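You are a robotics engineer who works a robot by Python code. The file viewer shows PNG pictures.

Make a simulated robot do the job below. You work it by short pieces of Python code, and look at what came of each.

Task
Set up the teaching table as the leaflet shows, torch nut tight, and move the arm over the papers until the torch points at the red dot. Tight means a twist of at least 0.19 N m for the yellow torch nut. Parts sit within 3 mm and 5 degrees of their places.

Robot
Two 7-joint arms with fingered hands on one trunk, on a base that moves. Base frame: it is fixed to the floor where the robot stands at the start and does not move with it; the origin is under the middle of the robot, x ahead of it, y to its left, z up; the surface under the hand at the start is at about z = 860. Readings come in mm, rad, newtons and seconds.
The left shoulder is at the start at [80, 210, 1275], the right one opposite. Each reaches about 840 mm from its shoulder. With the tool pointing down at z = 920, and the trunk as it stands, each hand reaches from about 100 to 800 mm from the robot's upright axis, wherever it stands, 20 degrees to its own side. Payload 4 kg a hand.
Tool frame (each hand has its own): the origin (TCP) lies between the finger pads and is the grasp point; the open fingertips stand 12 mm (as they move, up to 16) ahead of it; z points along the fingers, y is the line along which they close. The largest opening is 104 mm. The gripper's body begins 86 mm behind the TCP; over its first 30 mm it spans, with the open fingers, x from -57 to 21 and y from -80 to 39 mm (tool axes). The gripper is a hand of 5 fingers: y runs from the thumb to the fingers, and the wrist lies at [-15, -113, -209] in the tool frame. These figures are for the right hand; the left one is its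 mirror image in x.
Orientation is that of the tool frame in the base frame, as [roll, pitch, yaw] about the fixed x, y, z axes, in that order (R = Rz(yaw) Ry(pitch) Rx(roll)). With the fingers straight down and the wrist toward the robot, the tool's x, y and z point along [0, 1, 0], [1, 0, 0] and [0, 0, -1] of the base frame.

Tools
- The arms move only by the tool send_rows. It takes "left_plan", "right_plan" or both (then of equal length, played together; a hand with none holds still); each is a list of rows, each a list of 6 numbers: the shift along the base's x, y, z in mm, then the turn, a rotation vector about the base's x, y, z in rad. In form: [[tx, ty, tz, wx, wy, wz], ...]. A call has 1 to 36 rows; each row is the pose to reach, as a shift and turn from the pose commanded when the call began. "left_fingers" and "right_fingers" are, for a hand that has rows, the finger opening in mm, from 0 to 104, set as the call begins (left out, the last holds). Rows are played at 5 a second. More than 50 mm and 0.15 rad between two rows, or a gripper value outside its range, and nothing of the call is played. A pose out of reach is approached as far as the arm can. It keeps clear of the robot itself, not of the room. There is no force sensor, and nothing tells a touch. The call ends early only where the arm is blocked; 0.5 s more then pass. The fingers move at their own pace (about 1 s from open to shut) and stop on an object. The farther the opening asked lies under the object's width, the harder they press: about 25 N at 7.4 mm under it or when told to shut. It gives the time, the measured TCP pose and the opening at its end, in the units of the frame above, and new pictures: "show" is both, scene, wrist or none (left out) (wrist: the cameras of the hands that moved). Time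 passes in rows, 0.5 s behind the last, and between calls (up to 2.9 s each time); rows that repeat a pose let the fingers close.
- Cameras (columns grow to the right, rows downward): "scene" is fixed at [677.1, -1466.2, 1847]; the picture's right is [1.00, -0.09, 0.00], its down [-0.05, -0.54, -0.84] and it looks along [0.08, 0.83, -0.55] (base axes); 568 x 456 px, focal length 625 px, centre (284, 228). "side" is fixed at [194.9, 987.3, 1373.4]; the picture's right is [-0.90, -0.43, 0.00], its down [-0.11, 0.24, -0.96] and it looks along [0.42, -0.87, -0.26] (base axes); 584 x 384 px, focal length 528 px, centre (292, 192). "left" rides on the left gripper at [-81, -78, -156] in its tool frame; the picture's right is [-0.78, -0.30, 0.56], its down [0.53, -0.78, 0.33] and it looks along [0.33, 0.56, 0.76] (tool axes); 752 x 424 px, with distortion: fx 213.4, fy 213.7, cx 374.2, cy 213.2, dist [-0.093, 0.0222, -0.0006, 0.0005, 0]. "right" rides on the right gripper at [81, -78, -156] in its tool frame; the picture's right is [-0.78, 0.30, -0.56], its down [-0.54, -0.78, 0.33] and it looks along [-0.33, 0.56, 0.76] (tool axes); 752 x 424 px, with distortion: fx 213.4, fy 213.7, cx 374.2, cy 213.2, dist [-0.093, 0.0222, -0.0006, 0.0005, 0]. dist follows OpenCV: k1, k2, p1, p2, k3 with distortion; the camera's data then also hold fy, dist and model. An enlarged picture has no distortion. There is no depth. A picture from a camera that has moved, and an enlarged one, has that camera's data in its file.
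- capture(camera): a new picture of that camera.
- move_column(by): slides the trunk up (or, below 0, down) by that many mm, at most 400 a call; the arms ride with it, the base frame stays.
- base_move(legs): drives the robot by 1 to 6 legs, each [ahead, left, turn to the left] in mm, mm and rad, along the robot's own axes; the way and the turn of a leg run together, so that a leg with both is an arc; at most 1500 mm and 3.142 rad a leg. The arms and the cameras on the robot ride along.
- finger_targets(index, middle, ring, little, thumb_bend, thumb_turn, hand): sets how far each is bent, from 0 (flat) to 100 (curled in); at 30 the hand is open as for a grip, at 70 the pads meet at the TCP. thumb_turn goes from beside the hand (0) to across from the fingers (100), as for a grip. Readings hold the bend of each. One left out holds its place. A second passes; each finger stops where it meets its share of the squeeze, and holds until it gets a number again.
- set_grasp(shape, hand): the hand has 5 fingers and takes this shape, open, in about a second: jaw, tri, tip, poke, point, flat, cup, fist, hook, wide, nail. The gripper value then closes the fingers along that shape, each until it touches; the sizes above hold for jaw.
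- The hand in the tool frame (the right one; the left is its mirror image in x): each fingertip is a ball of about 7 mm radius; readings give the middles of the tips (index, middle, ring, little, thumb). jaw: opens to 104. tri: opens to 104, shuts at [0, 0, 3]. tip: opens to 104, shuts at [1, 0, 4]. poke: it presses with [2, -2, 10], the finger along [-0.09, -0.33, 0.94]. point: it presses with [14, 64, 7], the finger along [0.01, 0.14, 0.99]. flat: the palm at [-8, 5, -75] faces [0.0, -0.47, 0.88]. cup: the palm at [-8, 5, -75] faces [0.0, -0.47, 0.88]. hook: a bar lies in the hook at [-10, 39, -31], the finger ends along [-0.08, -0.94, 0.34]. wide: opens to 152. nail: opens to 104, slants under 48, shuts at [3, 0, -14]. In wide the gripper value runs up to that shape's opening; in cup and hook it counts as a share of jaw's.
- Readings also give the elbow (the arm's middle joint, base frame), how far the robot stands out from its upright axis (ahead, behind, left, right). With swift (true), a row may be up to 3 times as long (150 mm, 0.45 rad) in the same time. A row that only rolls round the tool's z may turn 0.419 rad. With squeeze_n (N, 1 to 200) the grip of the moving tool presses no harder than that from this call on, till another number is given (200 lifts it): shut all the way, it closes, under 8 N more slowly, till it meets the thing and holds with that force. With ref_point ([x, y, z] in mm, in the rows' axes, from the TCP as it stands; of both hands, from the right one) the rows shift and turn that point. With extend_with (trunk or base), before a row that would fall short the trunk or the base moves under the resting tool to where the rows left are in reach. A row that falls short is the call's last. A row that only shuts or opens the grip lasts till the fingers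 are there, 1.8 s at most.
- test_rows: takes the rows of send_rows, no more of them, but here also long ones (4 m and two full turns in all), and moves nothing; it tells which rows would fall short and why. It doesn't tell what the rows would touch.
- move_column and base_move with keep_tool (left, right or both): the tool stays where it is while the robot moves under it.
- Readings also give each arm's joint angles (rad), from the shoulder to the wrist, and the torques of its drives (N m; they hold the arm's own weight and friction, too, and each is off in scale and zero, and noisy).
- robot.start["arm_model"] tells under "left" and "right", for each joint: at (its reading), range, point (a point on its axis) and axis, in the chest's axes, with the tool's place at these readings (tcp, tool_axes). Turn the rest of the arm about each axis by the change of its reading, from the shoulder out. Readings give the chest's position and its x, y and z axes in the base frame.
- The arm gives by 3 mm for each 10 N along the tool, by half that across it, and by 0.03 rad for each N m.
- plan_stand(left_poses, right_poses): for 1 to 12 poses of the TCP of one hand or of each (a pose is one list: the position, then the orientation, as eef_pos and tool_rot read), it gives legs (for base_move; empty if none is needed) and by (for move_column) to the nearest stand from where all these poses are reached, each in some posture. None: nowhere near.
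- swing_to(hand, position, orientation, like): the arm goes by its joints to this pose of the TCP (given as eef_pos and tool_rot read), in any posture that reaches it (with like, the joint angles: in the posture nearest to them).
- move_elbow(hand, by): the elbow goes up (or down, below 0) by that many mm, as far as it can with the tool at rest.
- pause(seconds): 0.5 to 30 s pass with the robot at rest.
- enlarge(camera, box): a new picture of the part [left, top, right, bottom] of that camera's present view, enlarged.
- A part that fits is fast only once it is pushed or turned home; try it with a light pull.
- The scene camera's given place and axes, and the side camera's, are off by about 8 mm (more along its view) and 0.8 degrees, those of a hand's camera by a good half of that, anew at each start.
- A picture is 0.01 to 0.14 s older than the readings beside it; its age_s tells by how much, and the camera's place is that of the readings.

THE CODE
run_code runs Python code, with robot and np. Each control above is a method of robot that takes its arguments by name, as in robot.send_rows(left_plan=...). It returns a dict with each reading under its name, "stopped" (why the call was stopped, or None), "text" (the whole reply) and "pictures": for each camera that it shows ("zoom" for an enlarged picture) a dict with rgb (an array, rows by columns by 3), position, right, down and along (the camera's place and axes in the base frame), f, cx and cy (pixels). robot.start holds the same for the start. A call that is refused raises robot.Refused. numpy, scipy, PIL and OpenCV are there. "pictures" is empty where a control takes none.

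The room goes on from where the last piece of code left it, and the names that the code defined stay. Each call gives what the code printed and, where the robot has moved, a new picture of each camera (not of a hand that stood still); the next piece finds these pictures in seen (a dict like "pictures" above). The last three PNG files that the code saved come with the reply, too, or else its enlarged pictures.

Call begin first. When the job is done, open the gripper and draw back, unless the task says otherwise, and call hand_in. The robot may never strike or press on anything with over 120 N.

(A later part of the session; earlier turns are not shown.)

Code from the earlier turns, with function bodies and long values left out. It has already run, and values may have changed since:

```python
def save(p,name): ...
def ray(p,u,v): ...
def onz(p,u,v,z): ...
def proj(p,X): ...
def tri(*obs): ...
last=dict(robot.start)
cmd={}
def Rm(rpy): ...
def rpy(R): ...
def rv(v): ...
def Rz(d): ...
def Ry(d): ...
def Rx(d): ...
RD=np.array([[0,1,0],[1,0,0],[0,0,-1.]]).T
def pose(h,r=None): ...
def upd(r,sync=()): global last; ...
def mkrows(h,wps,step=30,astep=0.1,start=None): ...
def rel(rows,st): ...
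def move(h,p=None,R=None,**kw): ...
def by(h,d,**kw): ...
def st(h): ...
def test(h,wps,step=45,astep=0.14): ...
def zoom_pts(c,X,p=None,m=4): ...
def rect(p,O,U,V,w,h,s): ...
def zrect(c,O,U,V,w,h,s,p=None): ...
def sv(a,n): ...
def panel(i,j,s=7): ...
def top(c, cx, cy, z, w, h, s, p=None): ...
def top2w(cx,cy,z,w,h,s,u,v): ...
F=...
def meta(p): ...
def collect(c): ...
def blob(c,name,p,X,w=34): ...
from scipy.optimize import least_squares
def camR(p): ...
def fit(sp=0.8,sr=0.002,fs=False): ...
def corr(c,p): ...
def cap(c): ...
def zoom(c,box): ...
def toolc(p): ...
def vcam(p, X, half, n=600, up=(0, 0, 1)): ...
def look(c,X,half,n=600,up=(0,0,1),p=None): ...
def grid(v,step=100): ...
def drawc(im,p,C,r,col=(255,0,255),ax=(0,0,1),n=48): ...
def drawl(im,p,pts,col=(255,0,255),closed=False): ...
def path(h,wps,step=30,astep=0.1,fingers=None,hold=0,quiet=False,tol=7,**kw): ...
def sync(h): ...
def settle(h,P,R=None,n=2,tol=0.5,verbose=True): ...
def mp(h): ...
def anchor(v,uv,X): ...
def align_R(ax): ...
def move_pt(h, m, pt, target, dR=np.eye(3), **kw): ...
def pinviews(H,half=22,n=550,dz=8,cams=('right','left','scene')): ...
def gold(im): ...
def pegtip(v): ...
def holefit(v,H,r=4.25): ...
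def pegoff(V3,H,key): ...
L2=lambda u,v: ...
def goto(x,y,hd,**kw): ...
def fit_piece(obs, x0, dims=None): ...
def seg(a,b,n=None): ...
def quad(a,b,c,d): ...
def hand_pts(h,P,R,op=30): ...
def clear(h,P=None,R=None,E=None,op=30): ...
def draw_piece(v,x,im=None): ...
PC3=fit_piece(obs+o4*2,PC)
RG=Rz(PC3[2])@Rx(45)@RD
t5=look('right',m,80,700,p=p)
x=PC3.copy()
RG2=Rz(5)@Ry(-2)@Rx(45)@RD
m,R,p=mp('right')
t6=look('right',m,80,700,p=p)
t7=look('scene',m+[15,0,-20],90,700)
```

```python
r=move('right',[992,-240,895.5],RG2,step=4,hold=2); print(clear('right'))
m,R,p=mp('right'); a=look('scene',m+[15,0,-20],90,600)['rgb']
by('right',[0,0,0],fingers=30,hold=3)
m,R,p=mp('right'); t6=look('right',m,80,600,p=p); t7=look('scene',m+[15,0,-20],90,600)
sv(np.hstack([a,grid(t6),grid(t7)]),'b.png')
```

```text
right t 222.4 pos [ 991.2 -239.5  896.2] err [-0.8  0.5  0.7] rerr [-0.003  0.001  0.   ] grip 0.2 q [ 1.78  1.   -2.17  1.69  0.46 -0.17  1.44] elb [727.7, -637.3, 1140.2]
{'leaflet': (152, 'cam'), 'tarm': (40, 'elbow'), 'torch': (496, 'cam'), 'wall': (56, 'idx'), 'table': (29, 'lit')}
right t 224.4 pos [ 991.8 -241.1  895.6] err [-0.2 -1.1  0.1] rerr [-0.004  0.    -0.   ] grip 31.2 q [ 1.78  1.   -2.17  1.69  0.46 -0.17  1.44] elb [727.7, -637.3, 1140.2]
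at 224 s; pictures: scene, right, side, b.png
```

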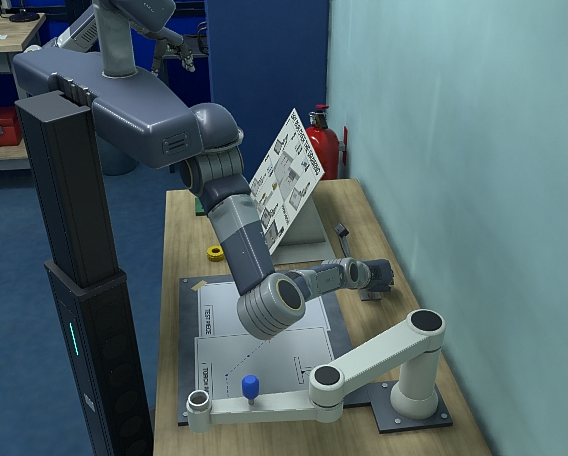

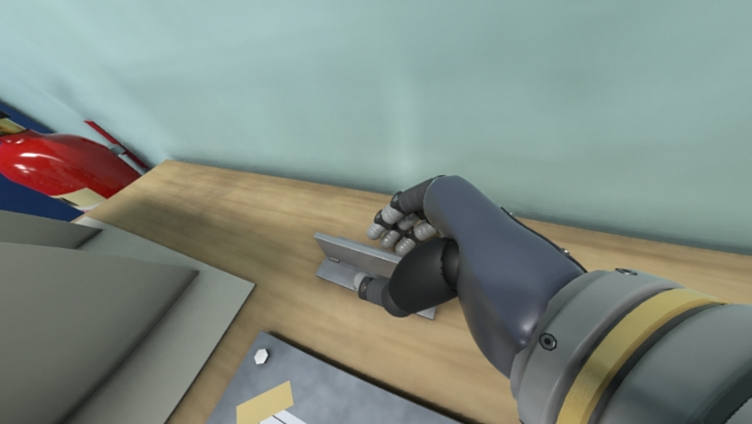

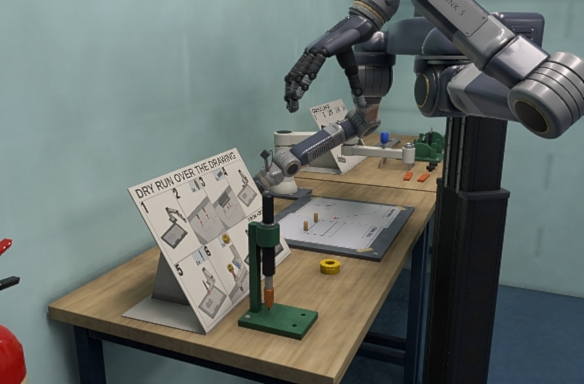

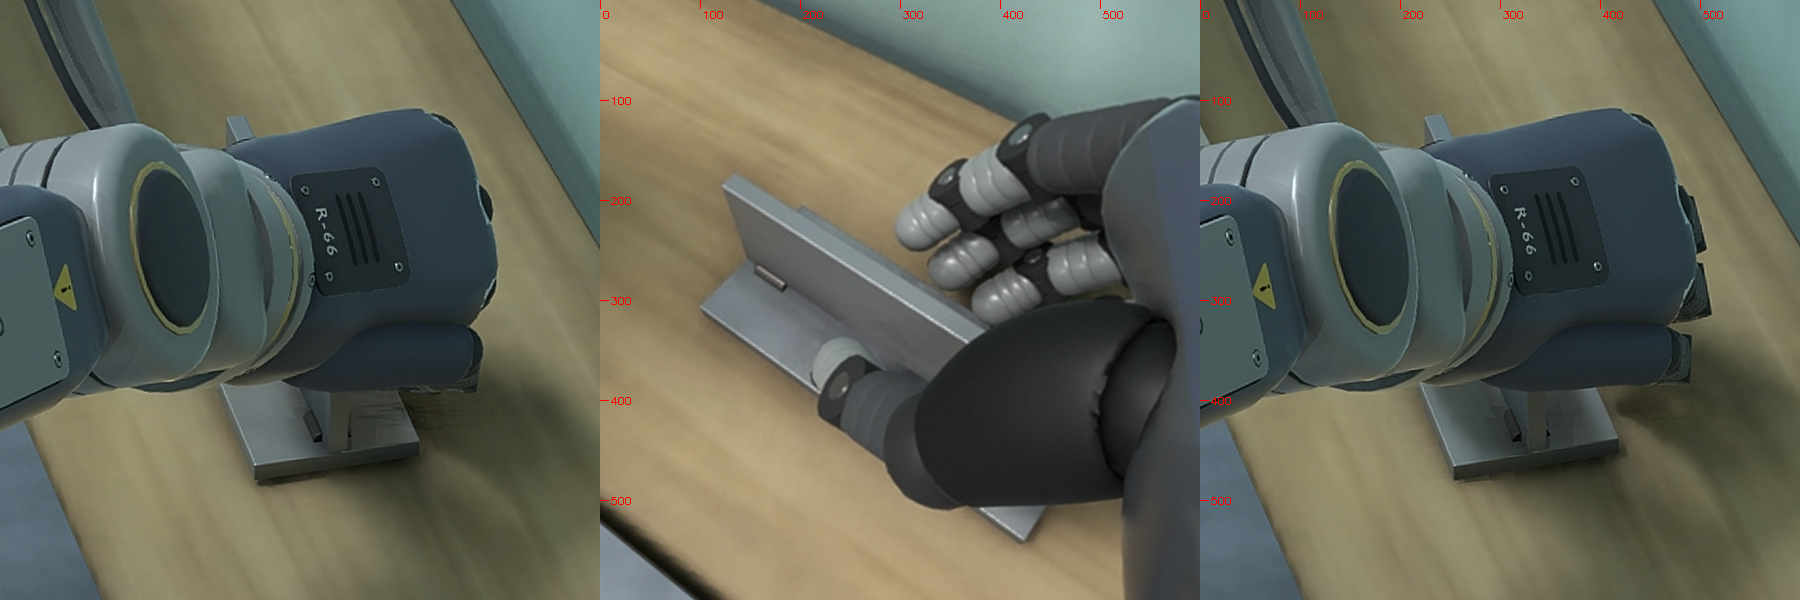

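```python
r=by('right',[0,0,60],step=15); print(clear('right'))
r=path('right',[([990,-260,1060],Rz(10)@Rx(25)@RD)],step=25); print(clear('right'))
r=path('right',[([950,-250,1190],Rz(25)@RD)],step=25); print(clear('right'))
```

```text
right t 226.0 pos [ 993.8 -240.6  956. ] err [ 1.8 -0.6  0.5] rerr [-0.004  0.001 -0.001] grip 31.2 q [ 1.76  1.15 -2.11  1.85  0.51 -0.26  1.54] elb [742.8, -651.6, 1180.8]
{'leaflet': (149, 'cam'), 'tarm': (58, 'elbow'), 'torch': (498, 'cam'), 'wall': (54, 'idx'), 'table': (89, 'lit')}
right t 227.4 pos [ 989.8 -259.8 1059. ] err [-0.2  0.2 -1. ] rerr [ 0.002  0.006 -0.002] grip 31.2 q [ 1.56  1.78 -1.93  2.07  0.97 -0.53  1.54] elb [797.8, -635.9, 1363.0]
{'leaflet': (153, 'thumb'), 'tarm': (214, 'elbow'), 'torch': (486, 'cam'), 'wall': (56, 'lit'), 'table': (208, 'thumb')}
right t 230.1 pos [ 950.9 -246.7 1187.1] err [ 0.9  3.3 -2.9] rerr [-0.001 -0.003  0.001] grip 31.2 q [ 1.37  1.75 -1.2   2.11  1.37 -1.44  1.01] elb [841.7, -602.9, 1341.0]
{'leaflet': (152, 'thumb'), 'tarm': (196, 'elbow'), 'torch': (447, 'cam'), 'wall': (88, 'lit'), 'table': (338, 'thumb')}
at 230 s; pictures: scene, right, side
```

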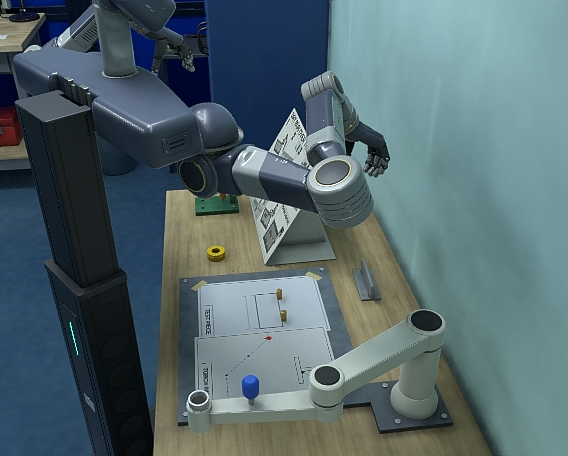

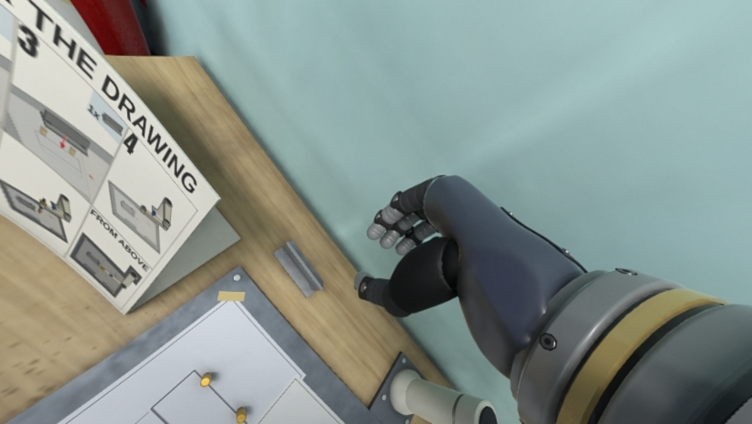

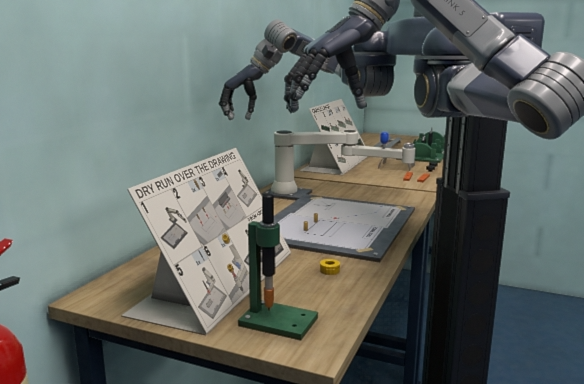

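```python
by('right',[0,0,30],quiet=True)
r=goto(330,-110,0)
st('left');st('right')
upd(robot.set_grasp(shape='tri',hand='right'))
r=path('right',[([950,-300,1080],Rz(3)@RD),([975,-290,990],Rz(3)@RD)],fingers=30,hold=1); print(clear('right'))
m,R,p=mp('right'); t8=look('right',[992,-240,880],85,800,p=p); sv(grid(t8),'a.png')
```

```text
[325.8, -109.1, -0.022] [483.0, 270.0, 575.0, 570.0]
left t 234.6 pos [ 683.   202.5 1281.4] err [-0.8  0.5 -1.2] rerr [-0.001 -0.001  0.002] grip 103.7 q [ 1.53  1.67 -0.68  2.04  1.74 -1.76  0.58] elb [416.1, 401.9, 1308.5]
right t 234.6 pos [ 747.1 -403.7 1219.5] err [-0.   1.8  0.5] rerr [ 0.    -0.001 -0.001] grip 31.2 q [ 1.35  1.78 -1.1   2.06  1.44 -1.52  0.98] elb [443.8, -612.6, 1345.9]
right t 239.1 pos [ 972.8 -287.7  991.1] err [-2.2  2.3  1.1] rerr [-0.002 -0.001  0.002] grip 28.0 q [ 0.6   1.36 -1.63  1.24  0.96 -0.94  0.76] elb [631.7, -506.2, 1234.0]
{'leaflet': (62, 'cam'), 'tarm': (199, 'elbow'), 'torch': (412, 'cam'), 'wall': (77, 'idx'), 'table': (142, 'thumb')}
at 239 s; pictures: scene, right, left, side, a.png
```

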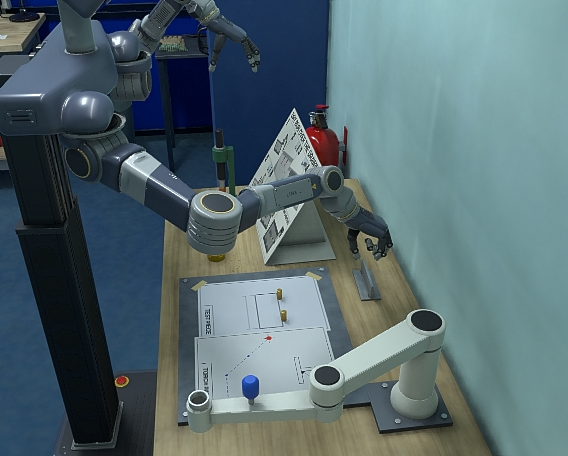

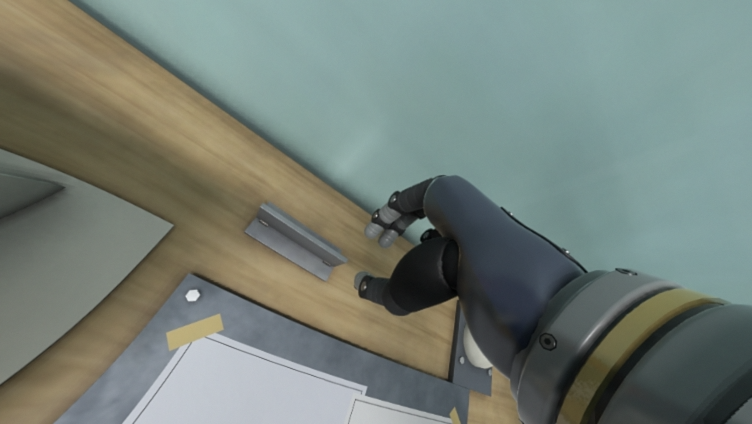

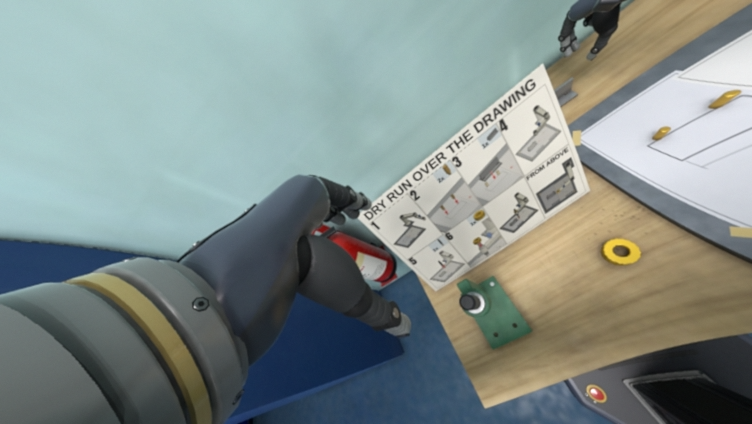

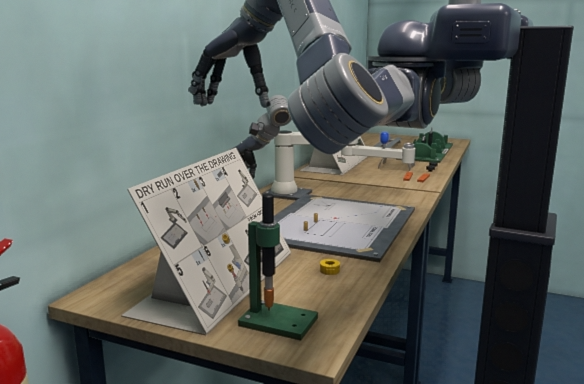

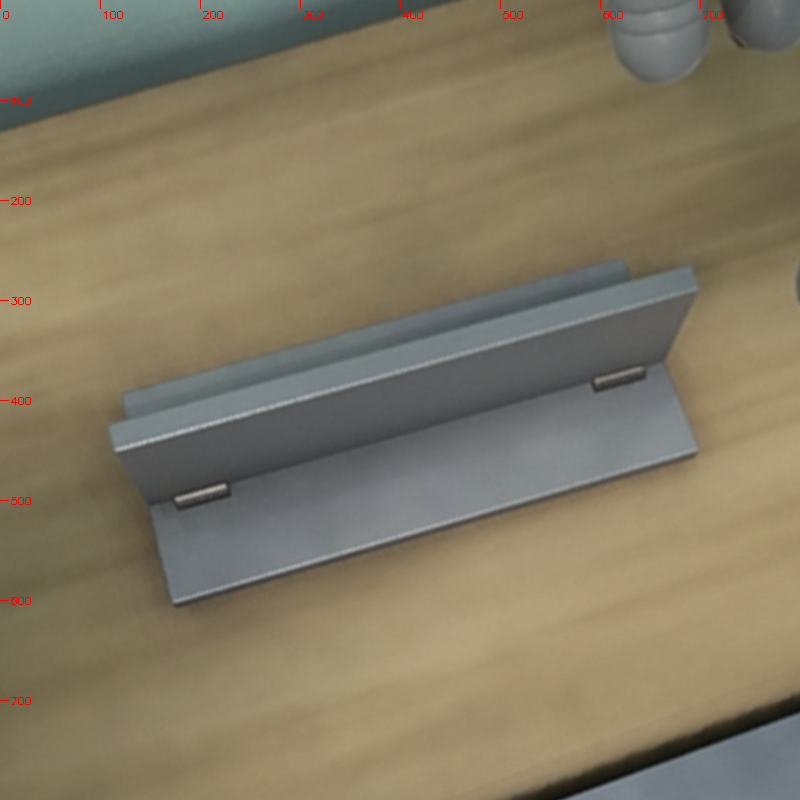

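```python
o8=[(t8,(-1,1,'b'),(174,602)),(t8,(1,1,'b'),(123,394)),(t8,(-1,-1,'b'),(698,451)),(t8,(1,-1,'b'),(624,259)),(t8,(-1,1,'w'),(116,451)),(t8,(1,1,'w'),(109,425)),(t8,(-1,-1,'w'),(699,290)),(t8,(1,-1,'w'),(690,266))]
P8=fit_piece(o8,[992,-240,3,858,44,6])
R8=Rz(P8[2])@RD; G8=np.array([P8[0],P8[1],890.])+Rz(P8[2])@[0.5,0,0]
for P in (G8+[0,-25,40],G8): print(clear('right',P,R8))
r=path('right',[(G8+[0,-25,40],R8),(G8+[0,0,8],R8),(G8,R8)],step=12,hold=1); print(clear('right'))
m,R,p=mp('right'); print(m); t9=look('right',G8,80,700,p=p); sv(draw_piece(t9,P8),'a.png')
sv(look('scene',G8+[10,0,0],80,600)['rgb'],'b.png')
```

```text
[ 992.383 -242.327    0.239  856.938   44.55     6.   ] 0.17033018527929117
{'leaflet': (44, 'cam'), 'tarm': (277, 'palm'), 'torch': (403, 'cam'), 'wall': (55, 'idx'), 'table': (81, 'thumb')}
{'leaflet': (38, 'cam'), 'tarm': (302, 'palm'), 'torch': (383, 'cam'), 'wall': (54, 'idx'), 'table': (41, 'thumb')}
right t 241.7 pos [ 992.6 -241.6  890. ] err [-0.3  0.7  0. ] rerr [-0.005  0.002  0.001] grip 28.0 q [ 0.36  1.19 -1.68  0.95  0.79 -0.79  0.9 ] elb [655.4, -439.4, 1187.7]
{'leaflet': (38, 'cam'), 'tarm': (234, 'elbow'), 'torch': (382, 'cam'), 'wall': (54, 'idx'), 'table': (41, 'thumb')}
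[ 992.66  -242.185  889.618]
at 242 s; pictures: scene, right, side, a.png, b.png
```

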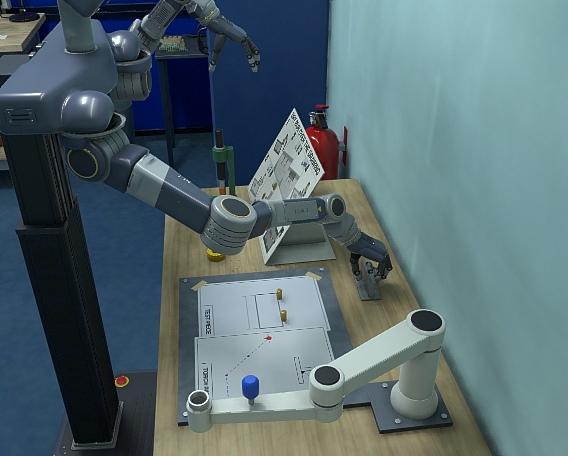

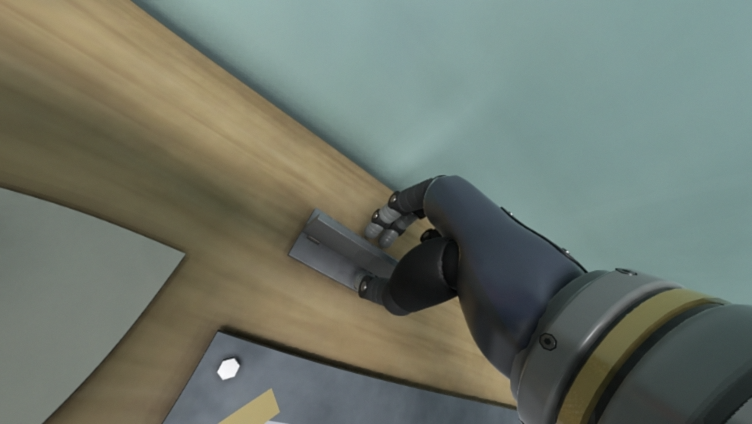

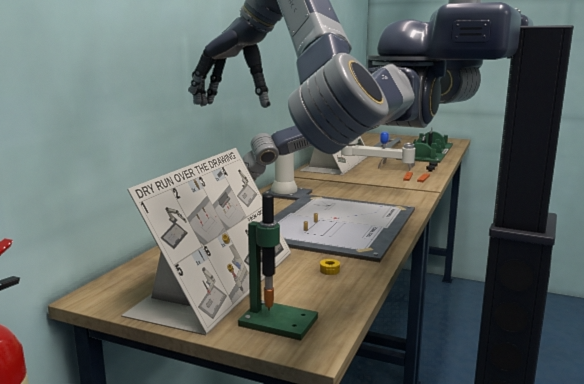

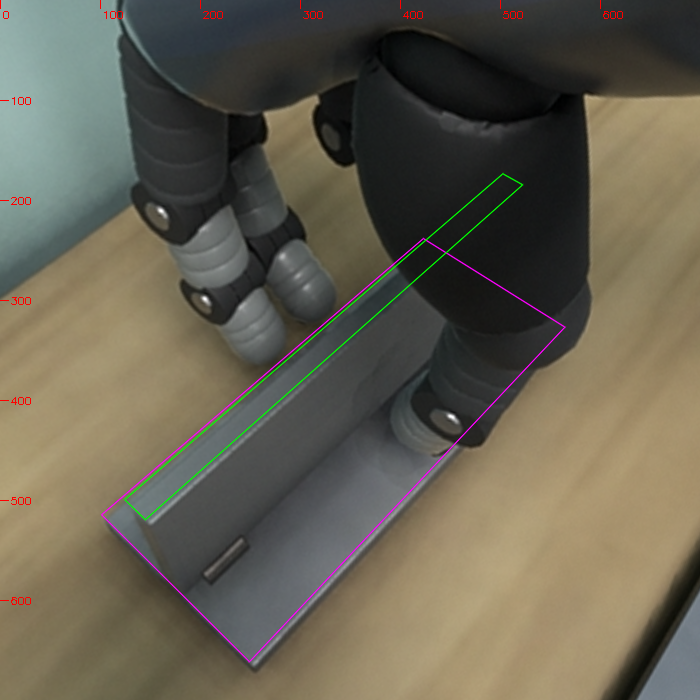

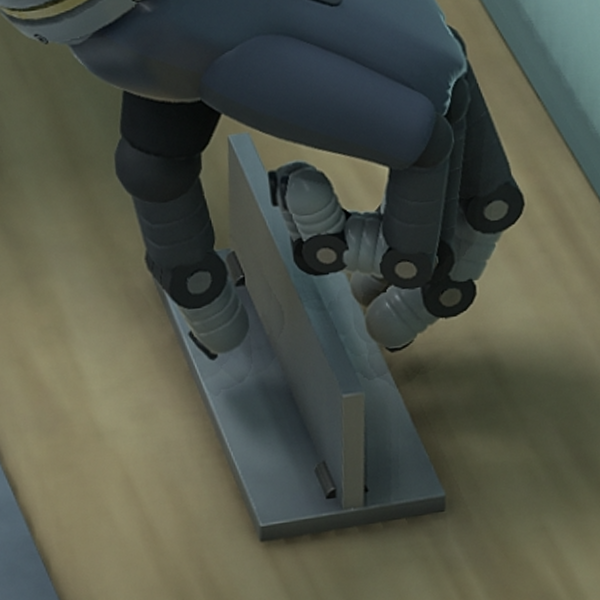

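```python
by('right',[0,0,0],fingers=0,hold=4,squeeze_n=30); print(last['right_fingertips'])
by('right',[0,-12,25],step=6,hold=2); print(last['right_fingertips'])
m,R,p=mp('right'); x=P8.copy(); x[1]-=12; x[3]+=25; t9=look('right',m,80,700,p=p); sv(draw_piece(t9,x),'a.png')
sv(look('scene',m+[10,0,0],80,600)['rgb'],'b.png')
```

```text
right t 244.1 pos [ 992.9 -241.7  889.7] err [ 0.   0.6 -0.3] rerr [-0.006  0.    -0.002] grip 0.5 q [ 0.36  1.19 -1.68  0.95  0.79 -0.79  0.91] elb [655.4, -439.4, 1187.7]
[[11.5, 4.9, 3.5], [-14.7, 5.4, 2.7], [-25.0, -7.3, -63.0], [-35.9, -6.6, -68.8], [-1.0, -10.5, 3.2]]
right t 245.6 pos [ 992.9 -252.6  914.5] err [ 0.   1.7 -0.5] rerr [-0.003  0.002  0.002] grip 0.0 q [ 0.41  1.24 -1.68  1.02  0.84 -0.83  0.88] elb [654.9, -455.7, 1198.3]
[[6.2, 4.8, 4.2], [-8.9, 5.2, 2.7], [-24.8, -5.7, -64.9], [-36.9, -4.5, -71.5], [-0.9, -10.8, 3.1]]
at 246 s; pictures: scene, right, side, a.png, b.png
```

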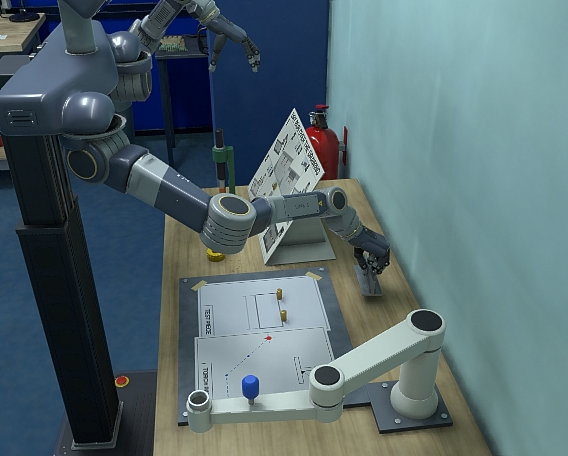

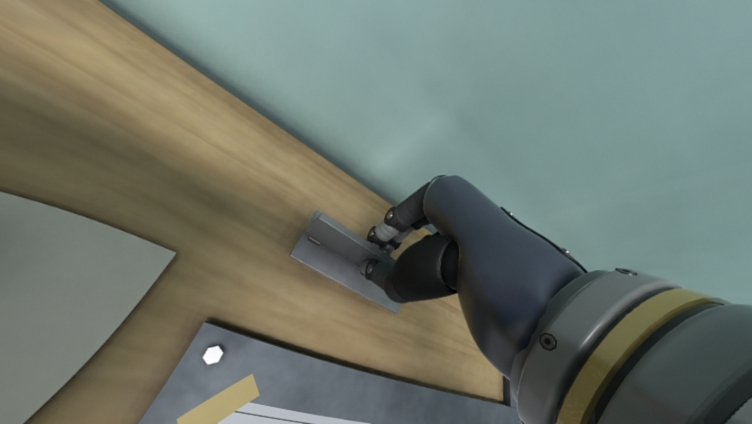

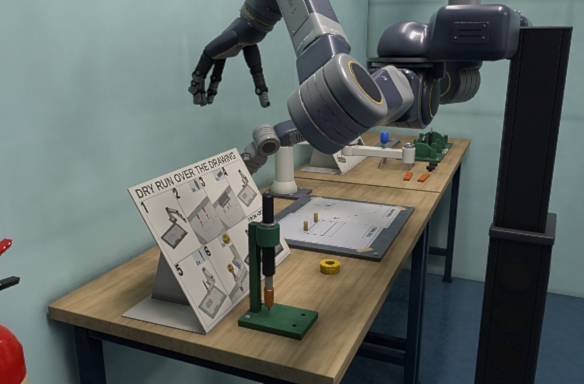

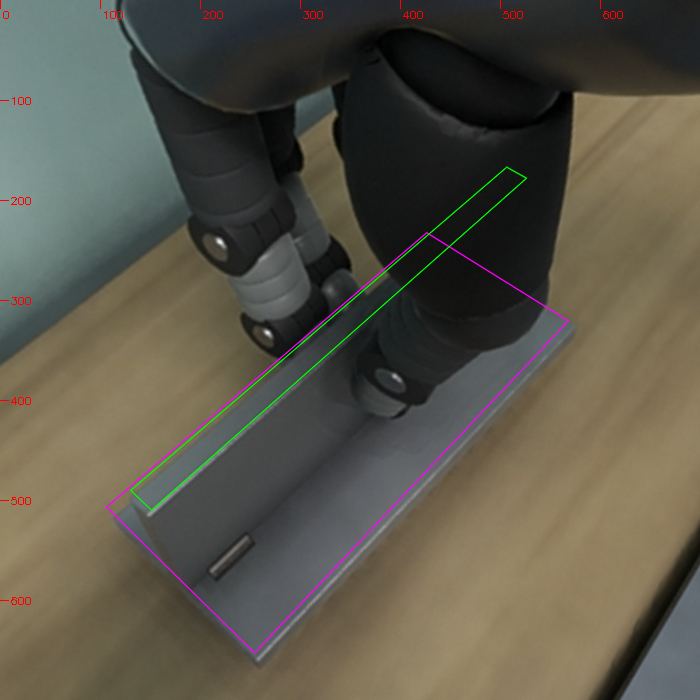

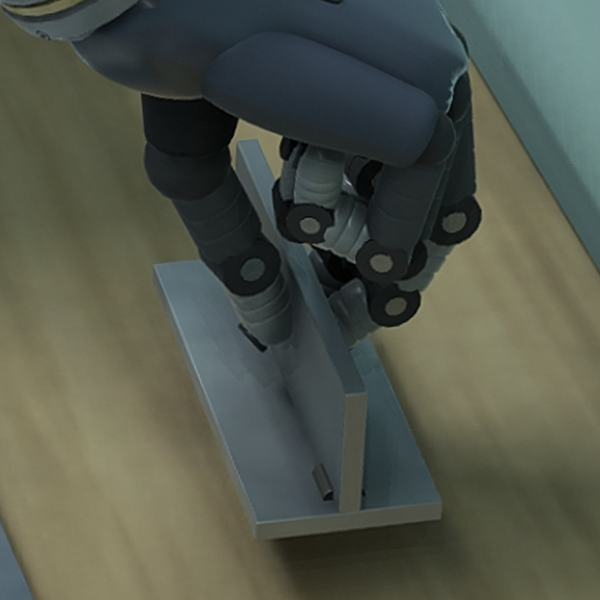

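```python
yawP=np.degrees(np.arctan2(F['h2'][0]-F['h1'][0],F['h1'][1]-F['h2'][1])); print(yawP)
TGT=(F['h1']+F['h2'])/2-Rz(yawP)@[31.5,0,0]; print(TGT)
RP=Rz(yawP)@RD
r=path('right',[([985,-310,950],R8),([900,-328,965],RP),([TGT[0]-4,TGT[1],965],RP),([TGT[0]-4,TGT[1],915],RP)],step=22,hold=2); print(clear('right'),last['right_fingertips'])
m,R,p=mp('right'); t10=look('right',m-[0,0,20],85,850,p=p); sv(grid(t10),'a.png')
t11=look('scene',m+[8,0,-20],85,850); sv(grid(t11),'b.png'); t12=look('side',m+[0,0,-20],85,850); sv(grid(t12),'c.png')
```

```text
2.838924137842265
[ 738.04  -328.506  871.625]
right t 250.5 pos [ 733.7 -325.   916. ] err [-0.3  3.5  1. ] rerr [ 0.001  0.005 -0.002] grip 0.0 q [ 1.31  1.14 -2.1   2.06  0.35 -0.99  1.11] elb [451.5, -589.8, 1177.6]
{'leaflet': (177, 'idx'), 'tarm': (151, 'elbow'), 'torch': (371, 'cam'), 'wall': (317, 'idx'), 'table': (67, 'thumb')} [[7.9, 5.3, 4.1], [-6.1, 7.2, 3.6], [-24.8, -5.7, -64.9], [-36.9, -4.5, -71.5], [-1.5, -8.7, 1.4]]
at 250 s; pictures: scene, right, side, a.png, b.png, c.png
```

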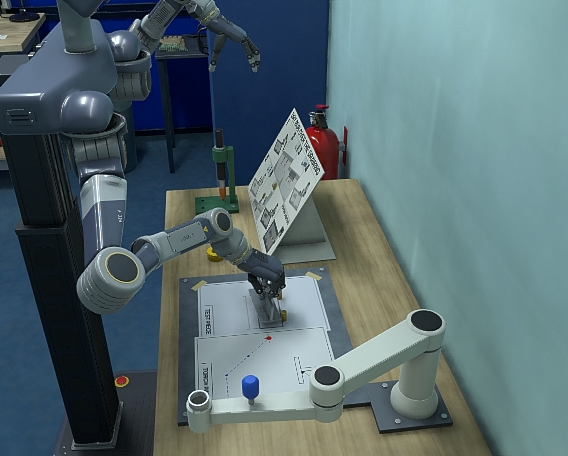

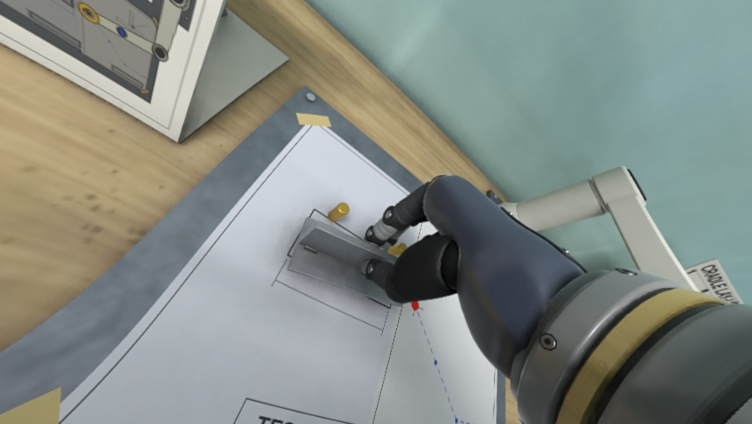

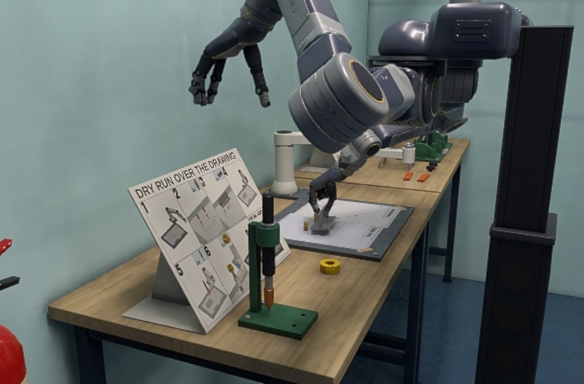

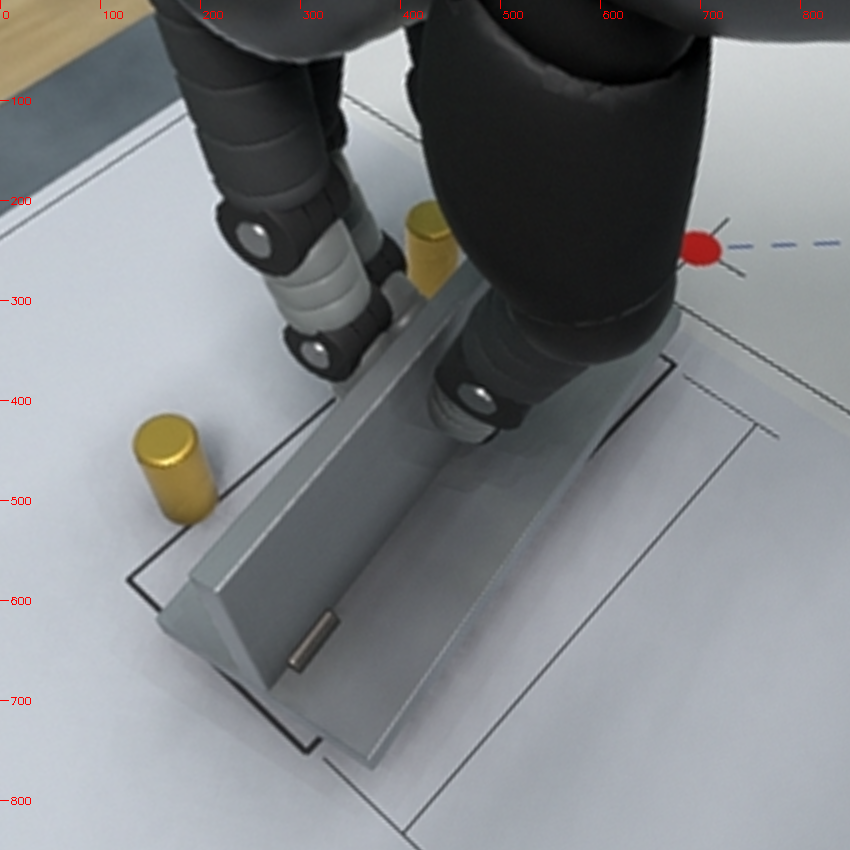

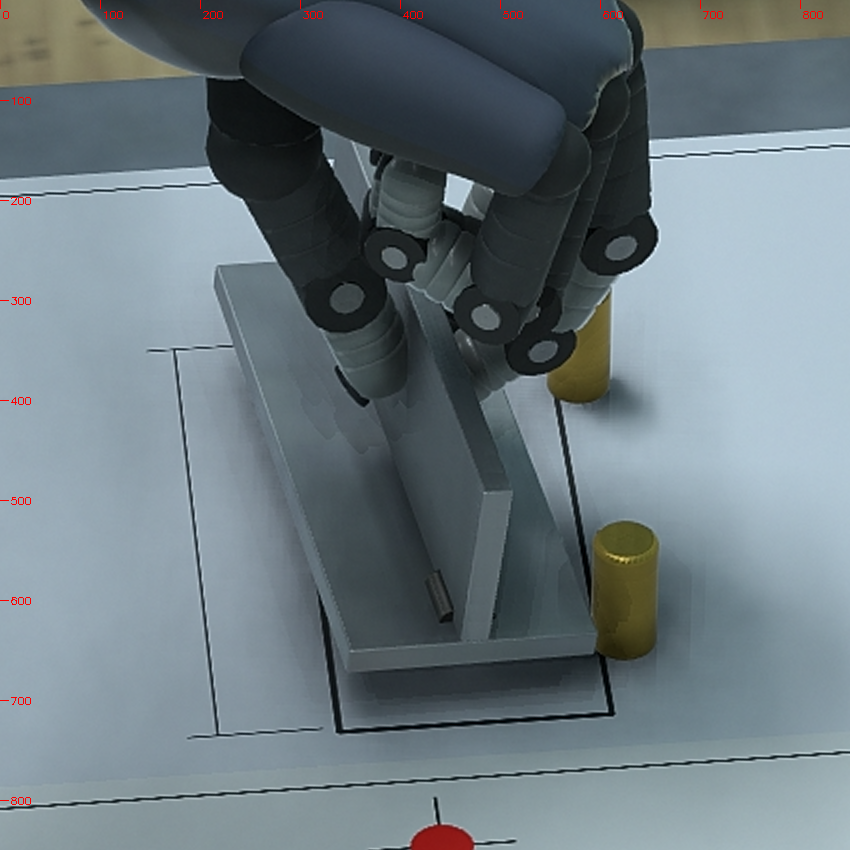

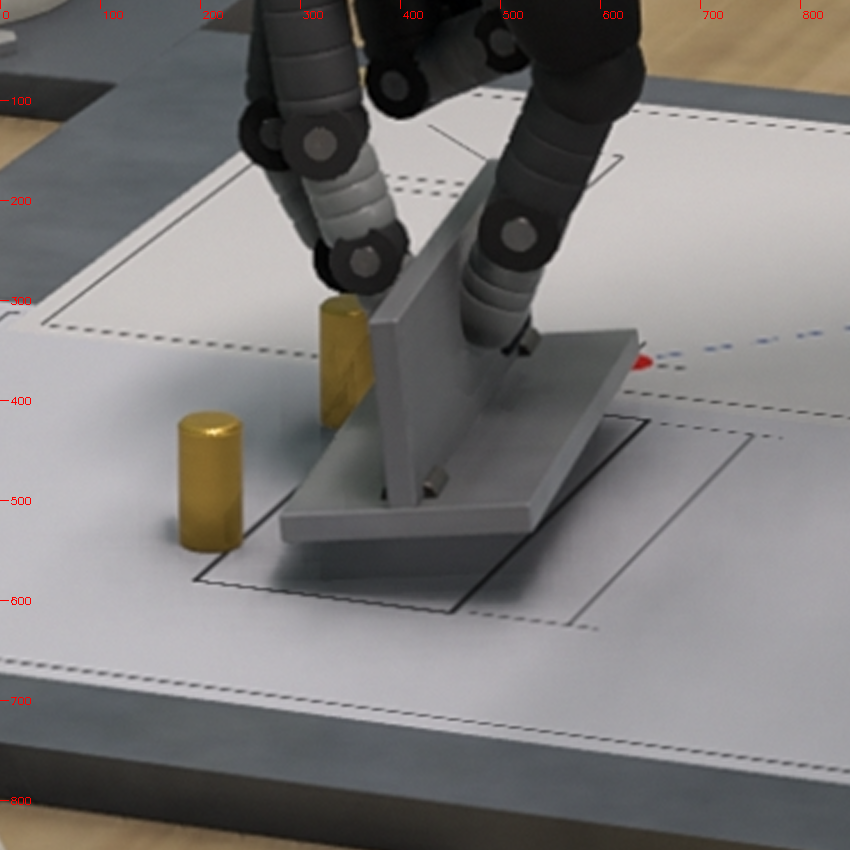

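```python
OC=lambda sx,sy: TGT+Rz(yawP)@[sx*26.65,sy*61.35,0]
def anchorN(v,L):
    w=dict(v); w['position']=v['position']+np.mean([anchor(v,uv,X)['position']-v['position'] for uv,X in L],0); print(v['c'],w['position']-v['position'],[np.round(proj(w,X)-uv,1) for uv,X in L]); return w
a10=anchorN(t10,[((128,580),OC(1,1)),((307,752),OC(-1,1)),((675,366),OC(-1,-1))])
a11=anchorN(t11,[((340,732),OC(-1,-1)),((613,714),OC(1,-1))])
a12=anchorN(t12,[((195,580),OC(1,1)),((453,612),OC(-1,1)),((648,421),OC(-1,-1))])
OFF={'scene':a11['position']-t11['position'],'side':a12['position']-t12['position']}
def fit6(obs,x0):
    def pt(x,k):
        sx,sy,l=k; q=np.array([sx*25,sy*60,6]) if l=='b' else np.array([sx*3,sy*60,44.5]); return x[:3]+rv(x[3:])@q
    f=least_squares(lambda x:np.concatenate([(proj(v,pt(x,k))-uv)*v['D']/v['f'] for v,k,uv in obs]),x0)
    print(f.x[:3]-TGT,np.degrees(f.x[3:]),np.sqrt((f.fun**2).mean())); return f.x
ob=[(a11,(-1,1,'b'),(216,266)),(a11,(-1,-1,'b'),(349,652)),(a11,(1,-1,'b'),(595,631)),(a11,(-1,-1,'w'),(483,490)),(a11,(1,-1,'w'),(512,489)),
(a12,(1,1,'b'),(281,516)),(a12,(-1,1,'b'),(529,507)),(a12,(-1,-1,'b'),(637,330)),(a12,(1,1,'w'),(369,322)),(a12,(-1,1,'w'),(396,321)),
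(a10,(1,1,'b'),(157,619)),(a10,(-1,1,'b'),(371,763)),(a10,(-1,-1,'b'),(680,312)),(a10,(1,1,'w'),(190,574)),(a10,(-1,1,'w'),(216,592))]
x6=fit6(ob,np.r_[TGT,0,0,0])
dR=Rz(yawP)@rv(x6[3:]).T
move_pt('right',m,x6[:3],TGT+[-3,0,4],dR,step=4,astep=0.03,hold=1)
def pv():
    m,R,p=mp('right'); C=TGT+[0,0,12]
    V=[look('right',C,80,640,p=p),look('scene',C-OFF['scene'],80,640),look('side',C-OFF['side'],80,640)]
    sv(np.hstack([grid(v) for v in V]),'a.png'); return m,V
m,V=pv()
```

```text
right [-0.316  0.938 -0.218] [array([-1.6,  0. ]), array([-1.3,  3.1]), array([ 1.9, -2.1])]
scene [-7.837  0.086 -0.487] [array([1.1, 0.7]), array([-1.1, -0.7])]
side [ 2.467  3.671 -6.981] [array([0.2, 0.5]), array([-0.1, -0.4]), array([-0.1, -0. ])]
[-9.067  1.522 12.429] [ 0.434  6.255 10.873] 0.5801069210693104
right t 252.4 pos [ 735.8 -327.1  909.3] err [-0.8  3.3  2.3] rerr [-0.001 -0.002  0.   ] grip 0.0 q [ 1.39  0.99 -2.19  2.06  0.04 -1.07  1.26] elb [426.5, -574.2, 1139.3]
at 252 s; pictures: scene, right, side, a.png
```

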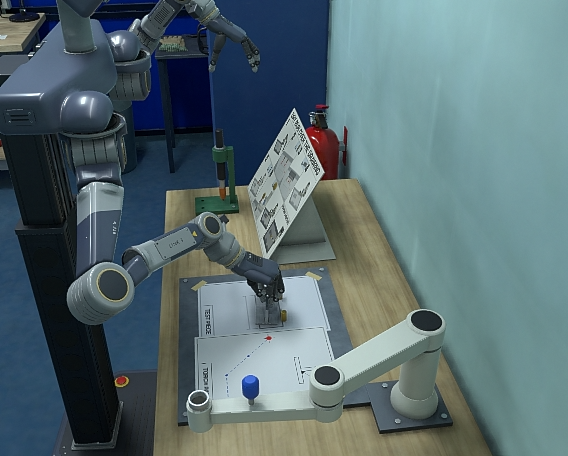

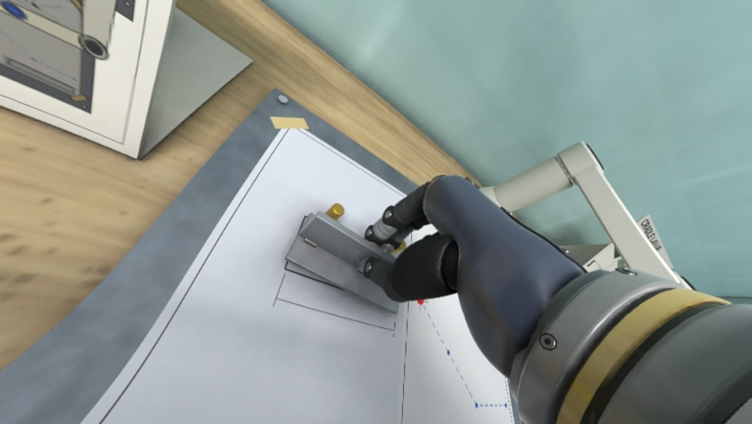

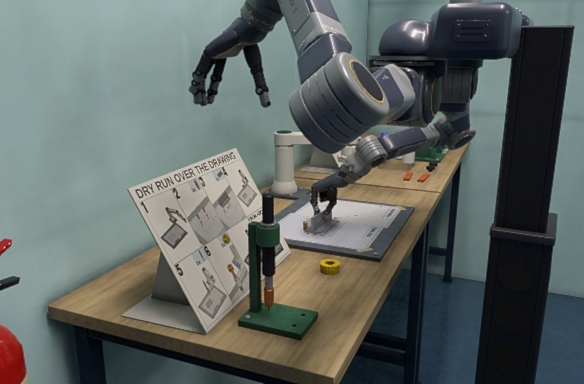

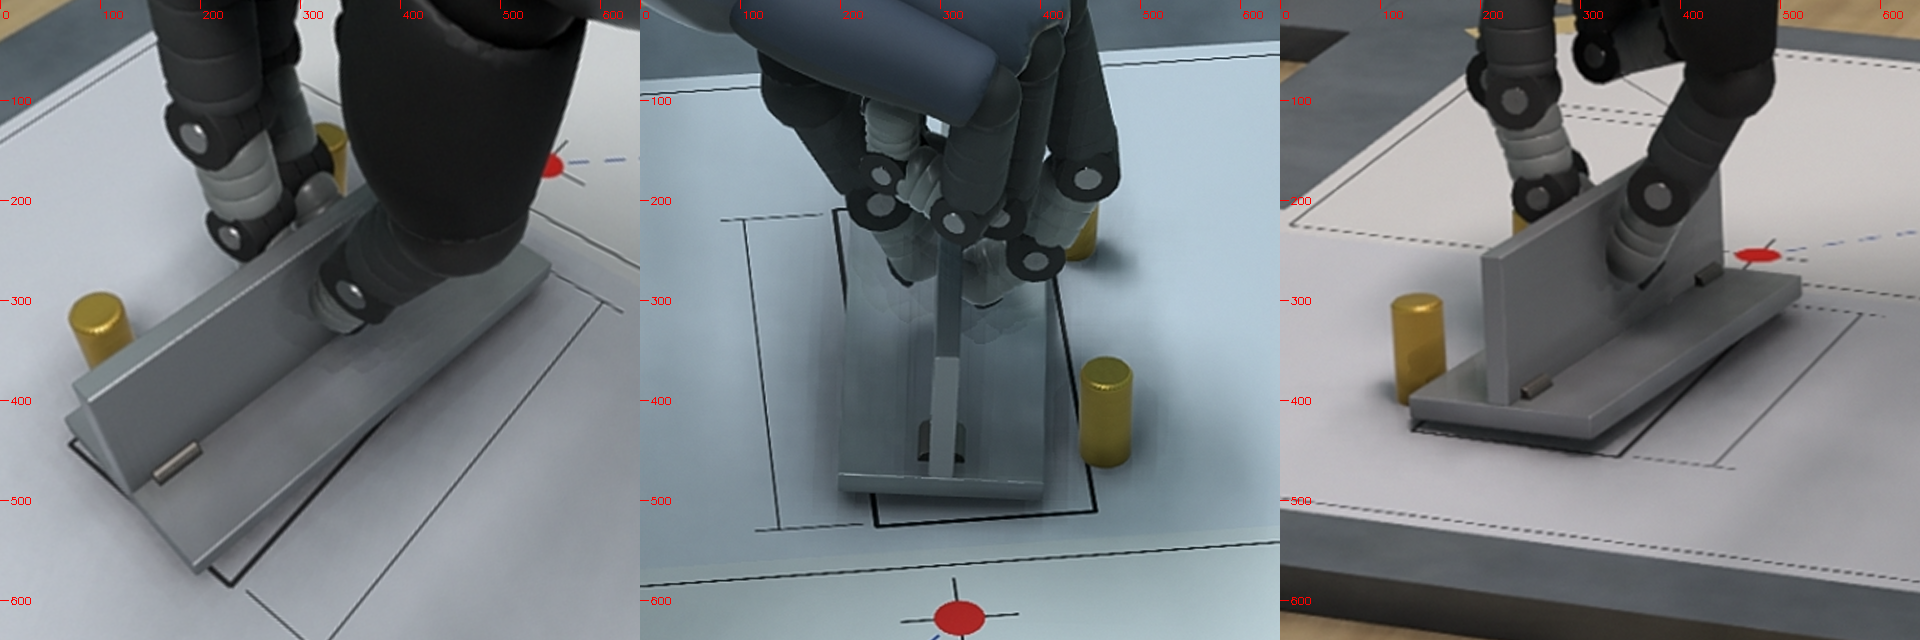

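```python
move('right',cmd['right'][0]+[-2,-1,-6.5],Rz(4)@cmd['right'][1],step=2,astep=0.02,hold=2)
m,V=pv(); sv(np.hstack([v['rgb'] for v in V]),'b.png')
by('right',[0,0,0],fingers=36,hold=3)
m,V=pv()
```

```text
right t 253.8 pos [ 735.6 -329.8  902.5] err [1.  1.6 2. ] rerr [-0.     0.001  0.001] grip 0.0 q [ 1.41  1.03 -2.22  2.05  0.05 -0.97  1.22] elb [423.0, -580.6, 1150.9]
right t 256.6 pos [ 734.6 -330.1  900.5] err [0.  1.3 0. ] rerr [-0.001  0.001 -0.002] grip 34.3 q [ 1.41  1.03 -2.22  2.04  0.05 -0.97  1.23] elb [425.1, -580.4, 1149.3]
at 257 s; pictures: scene, right, side, b.png, a.png
```

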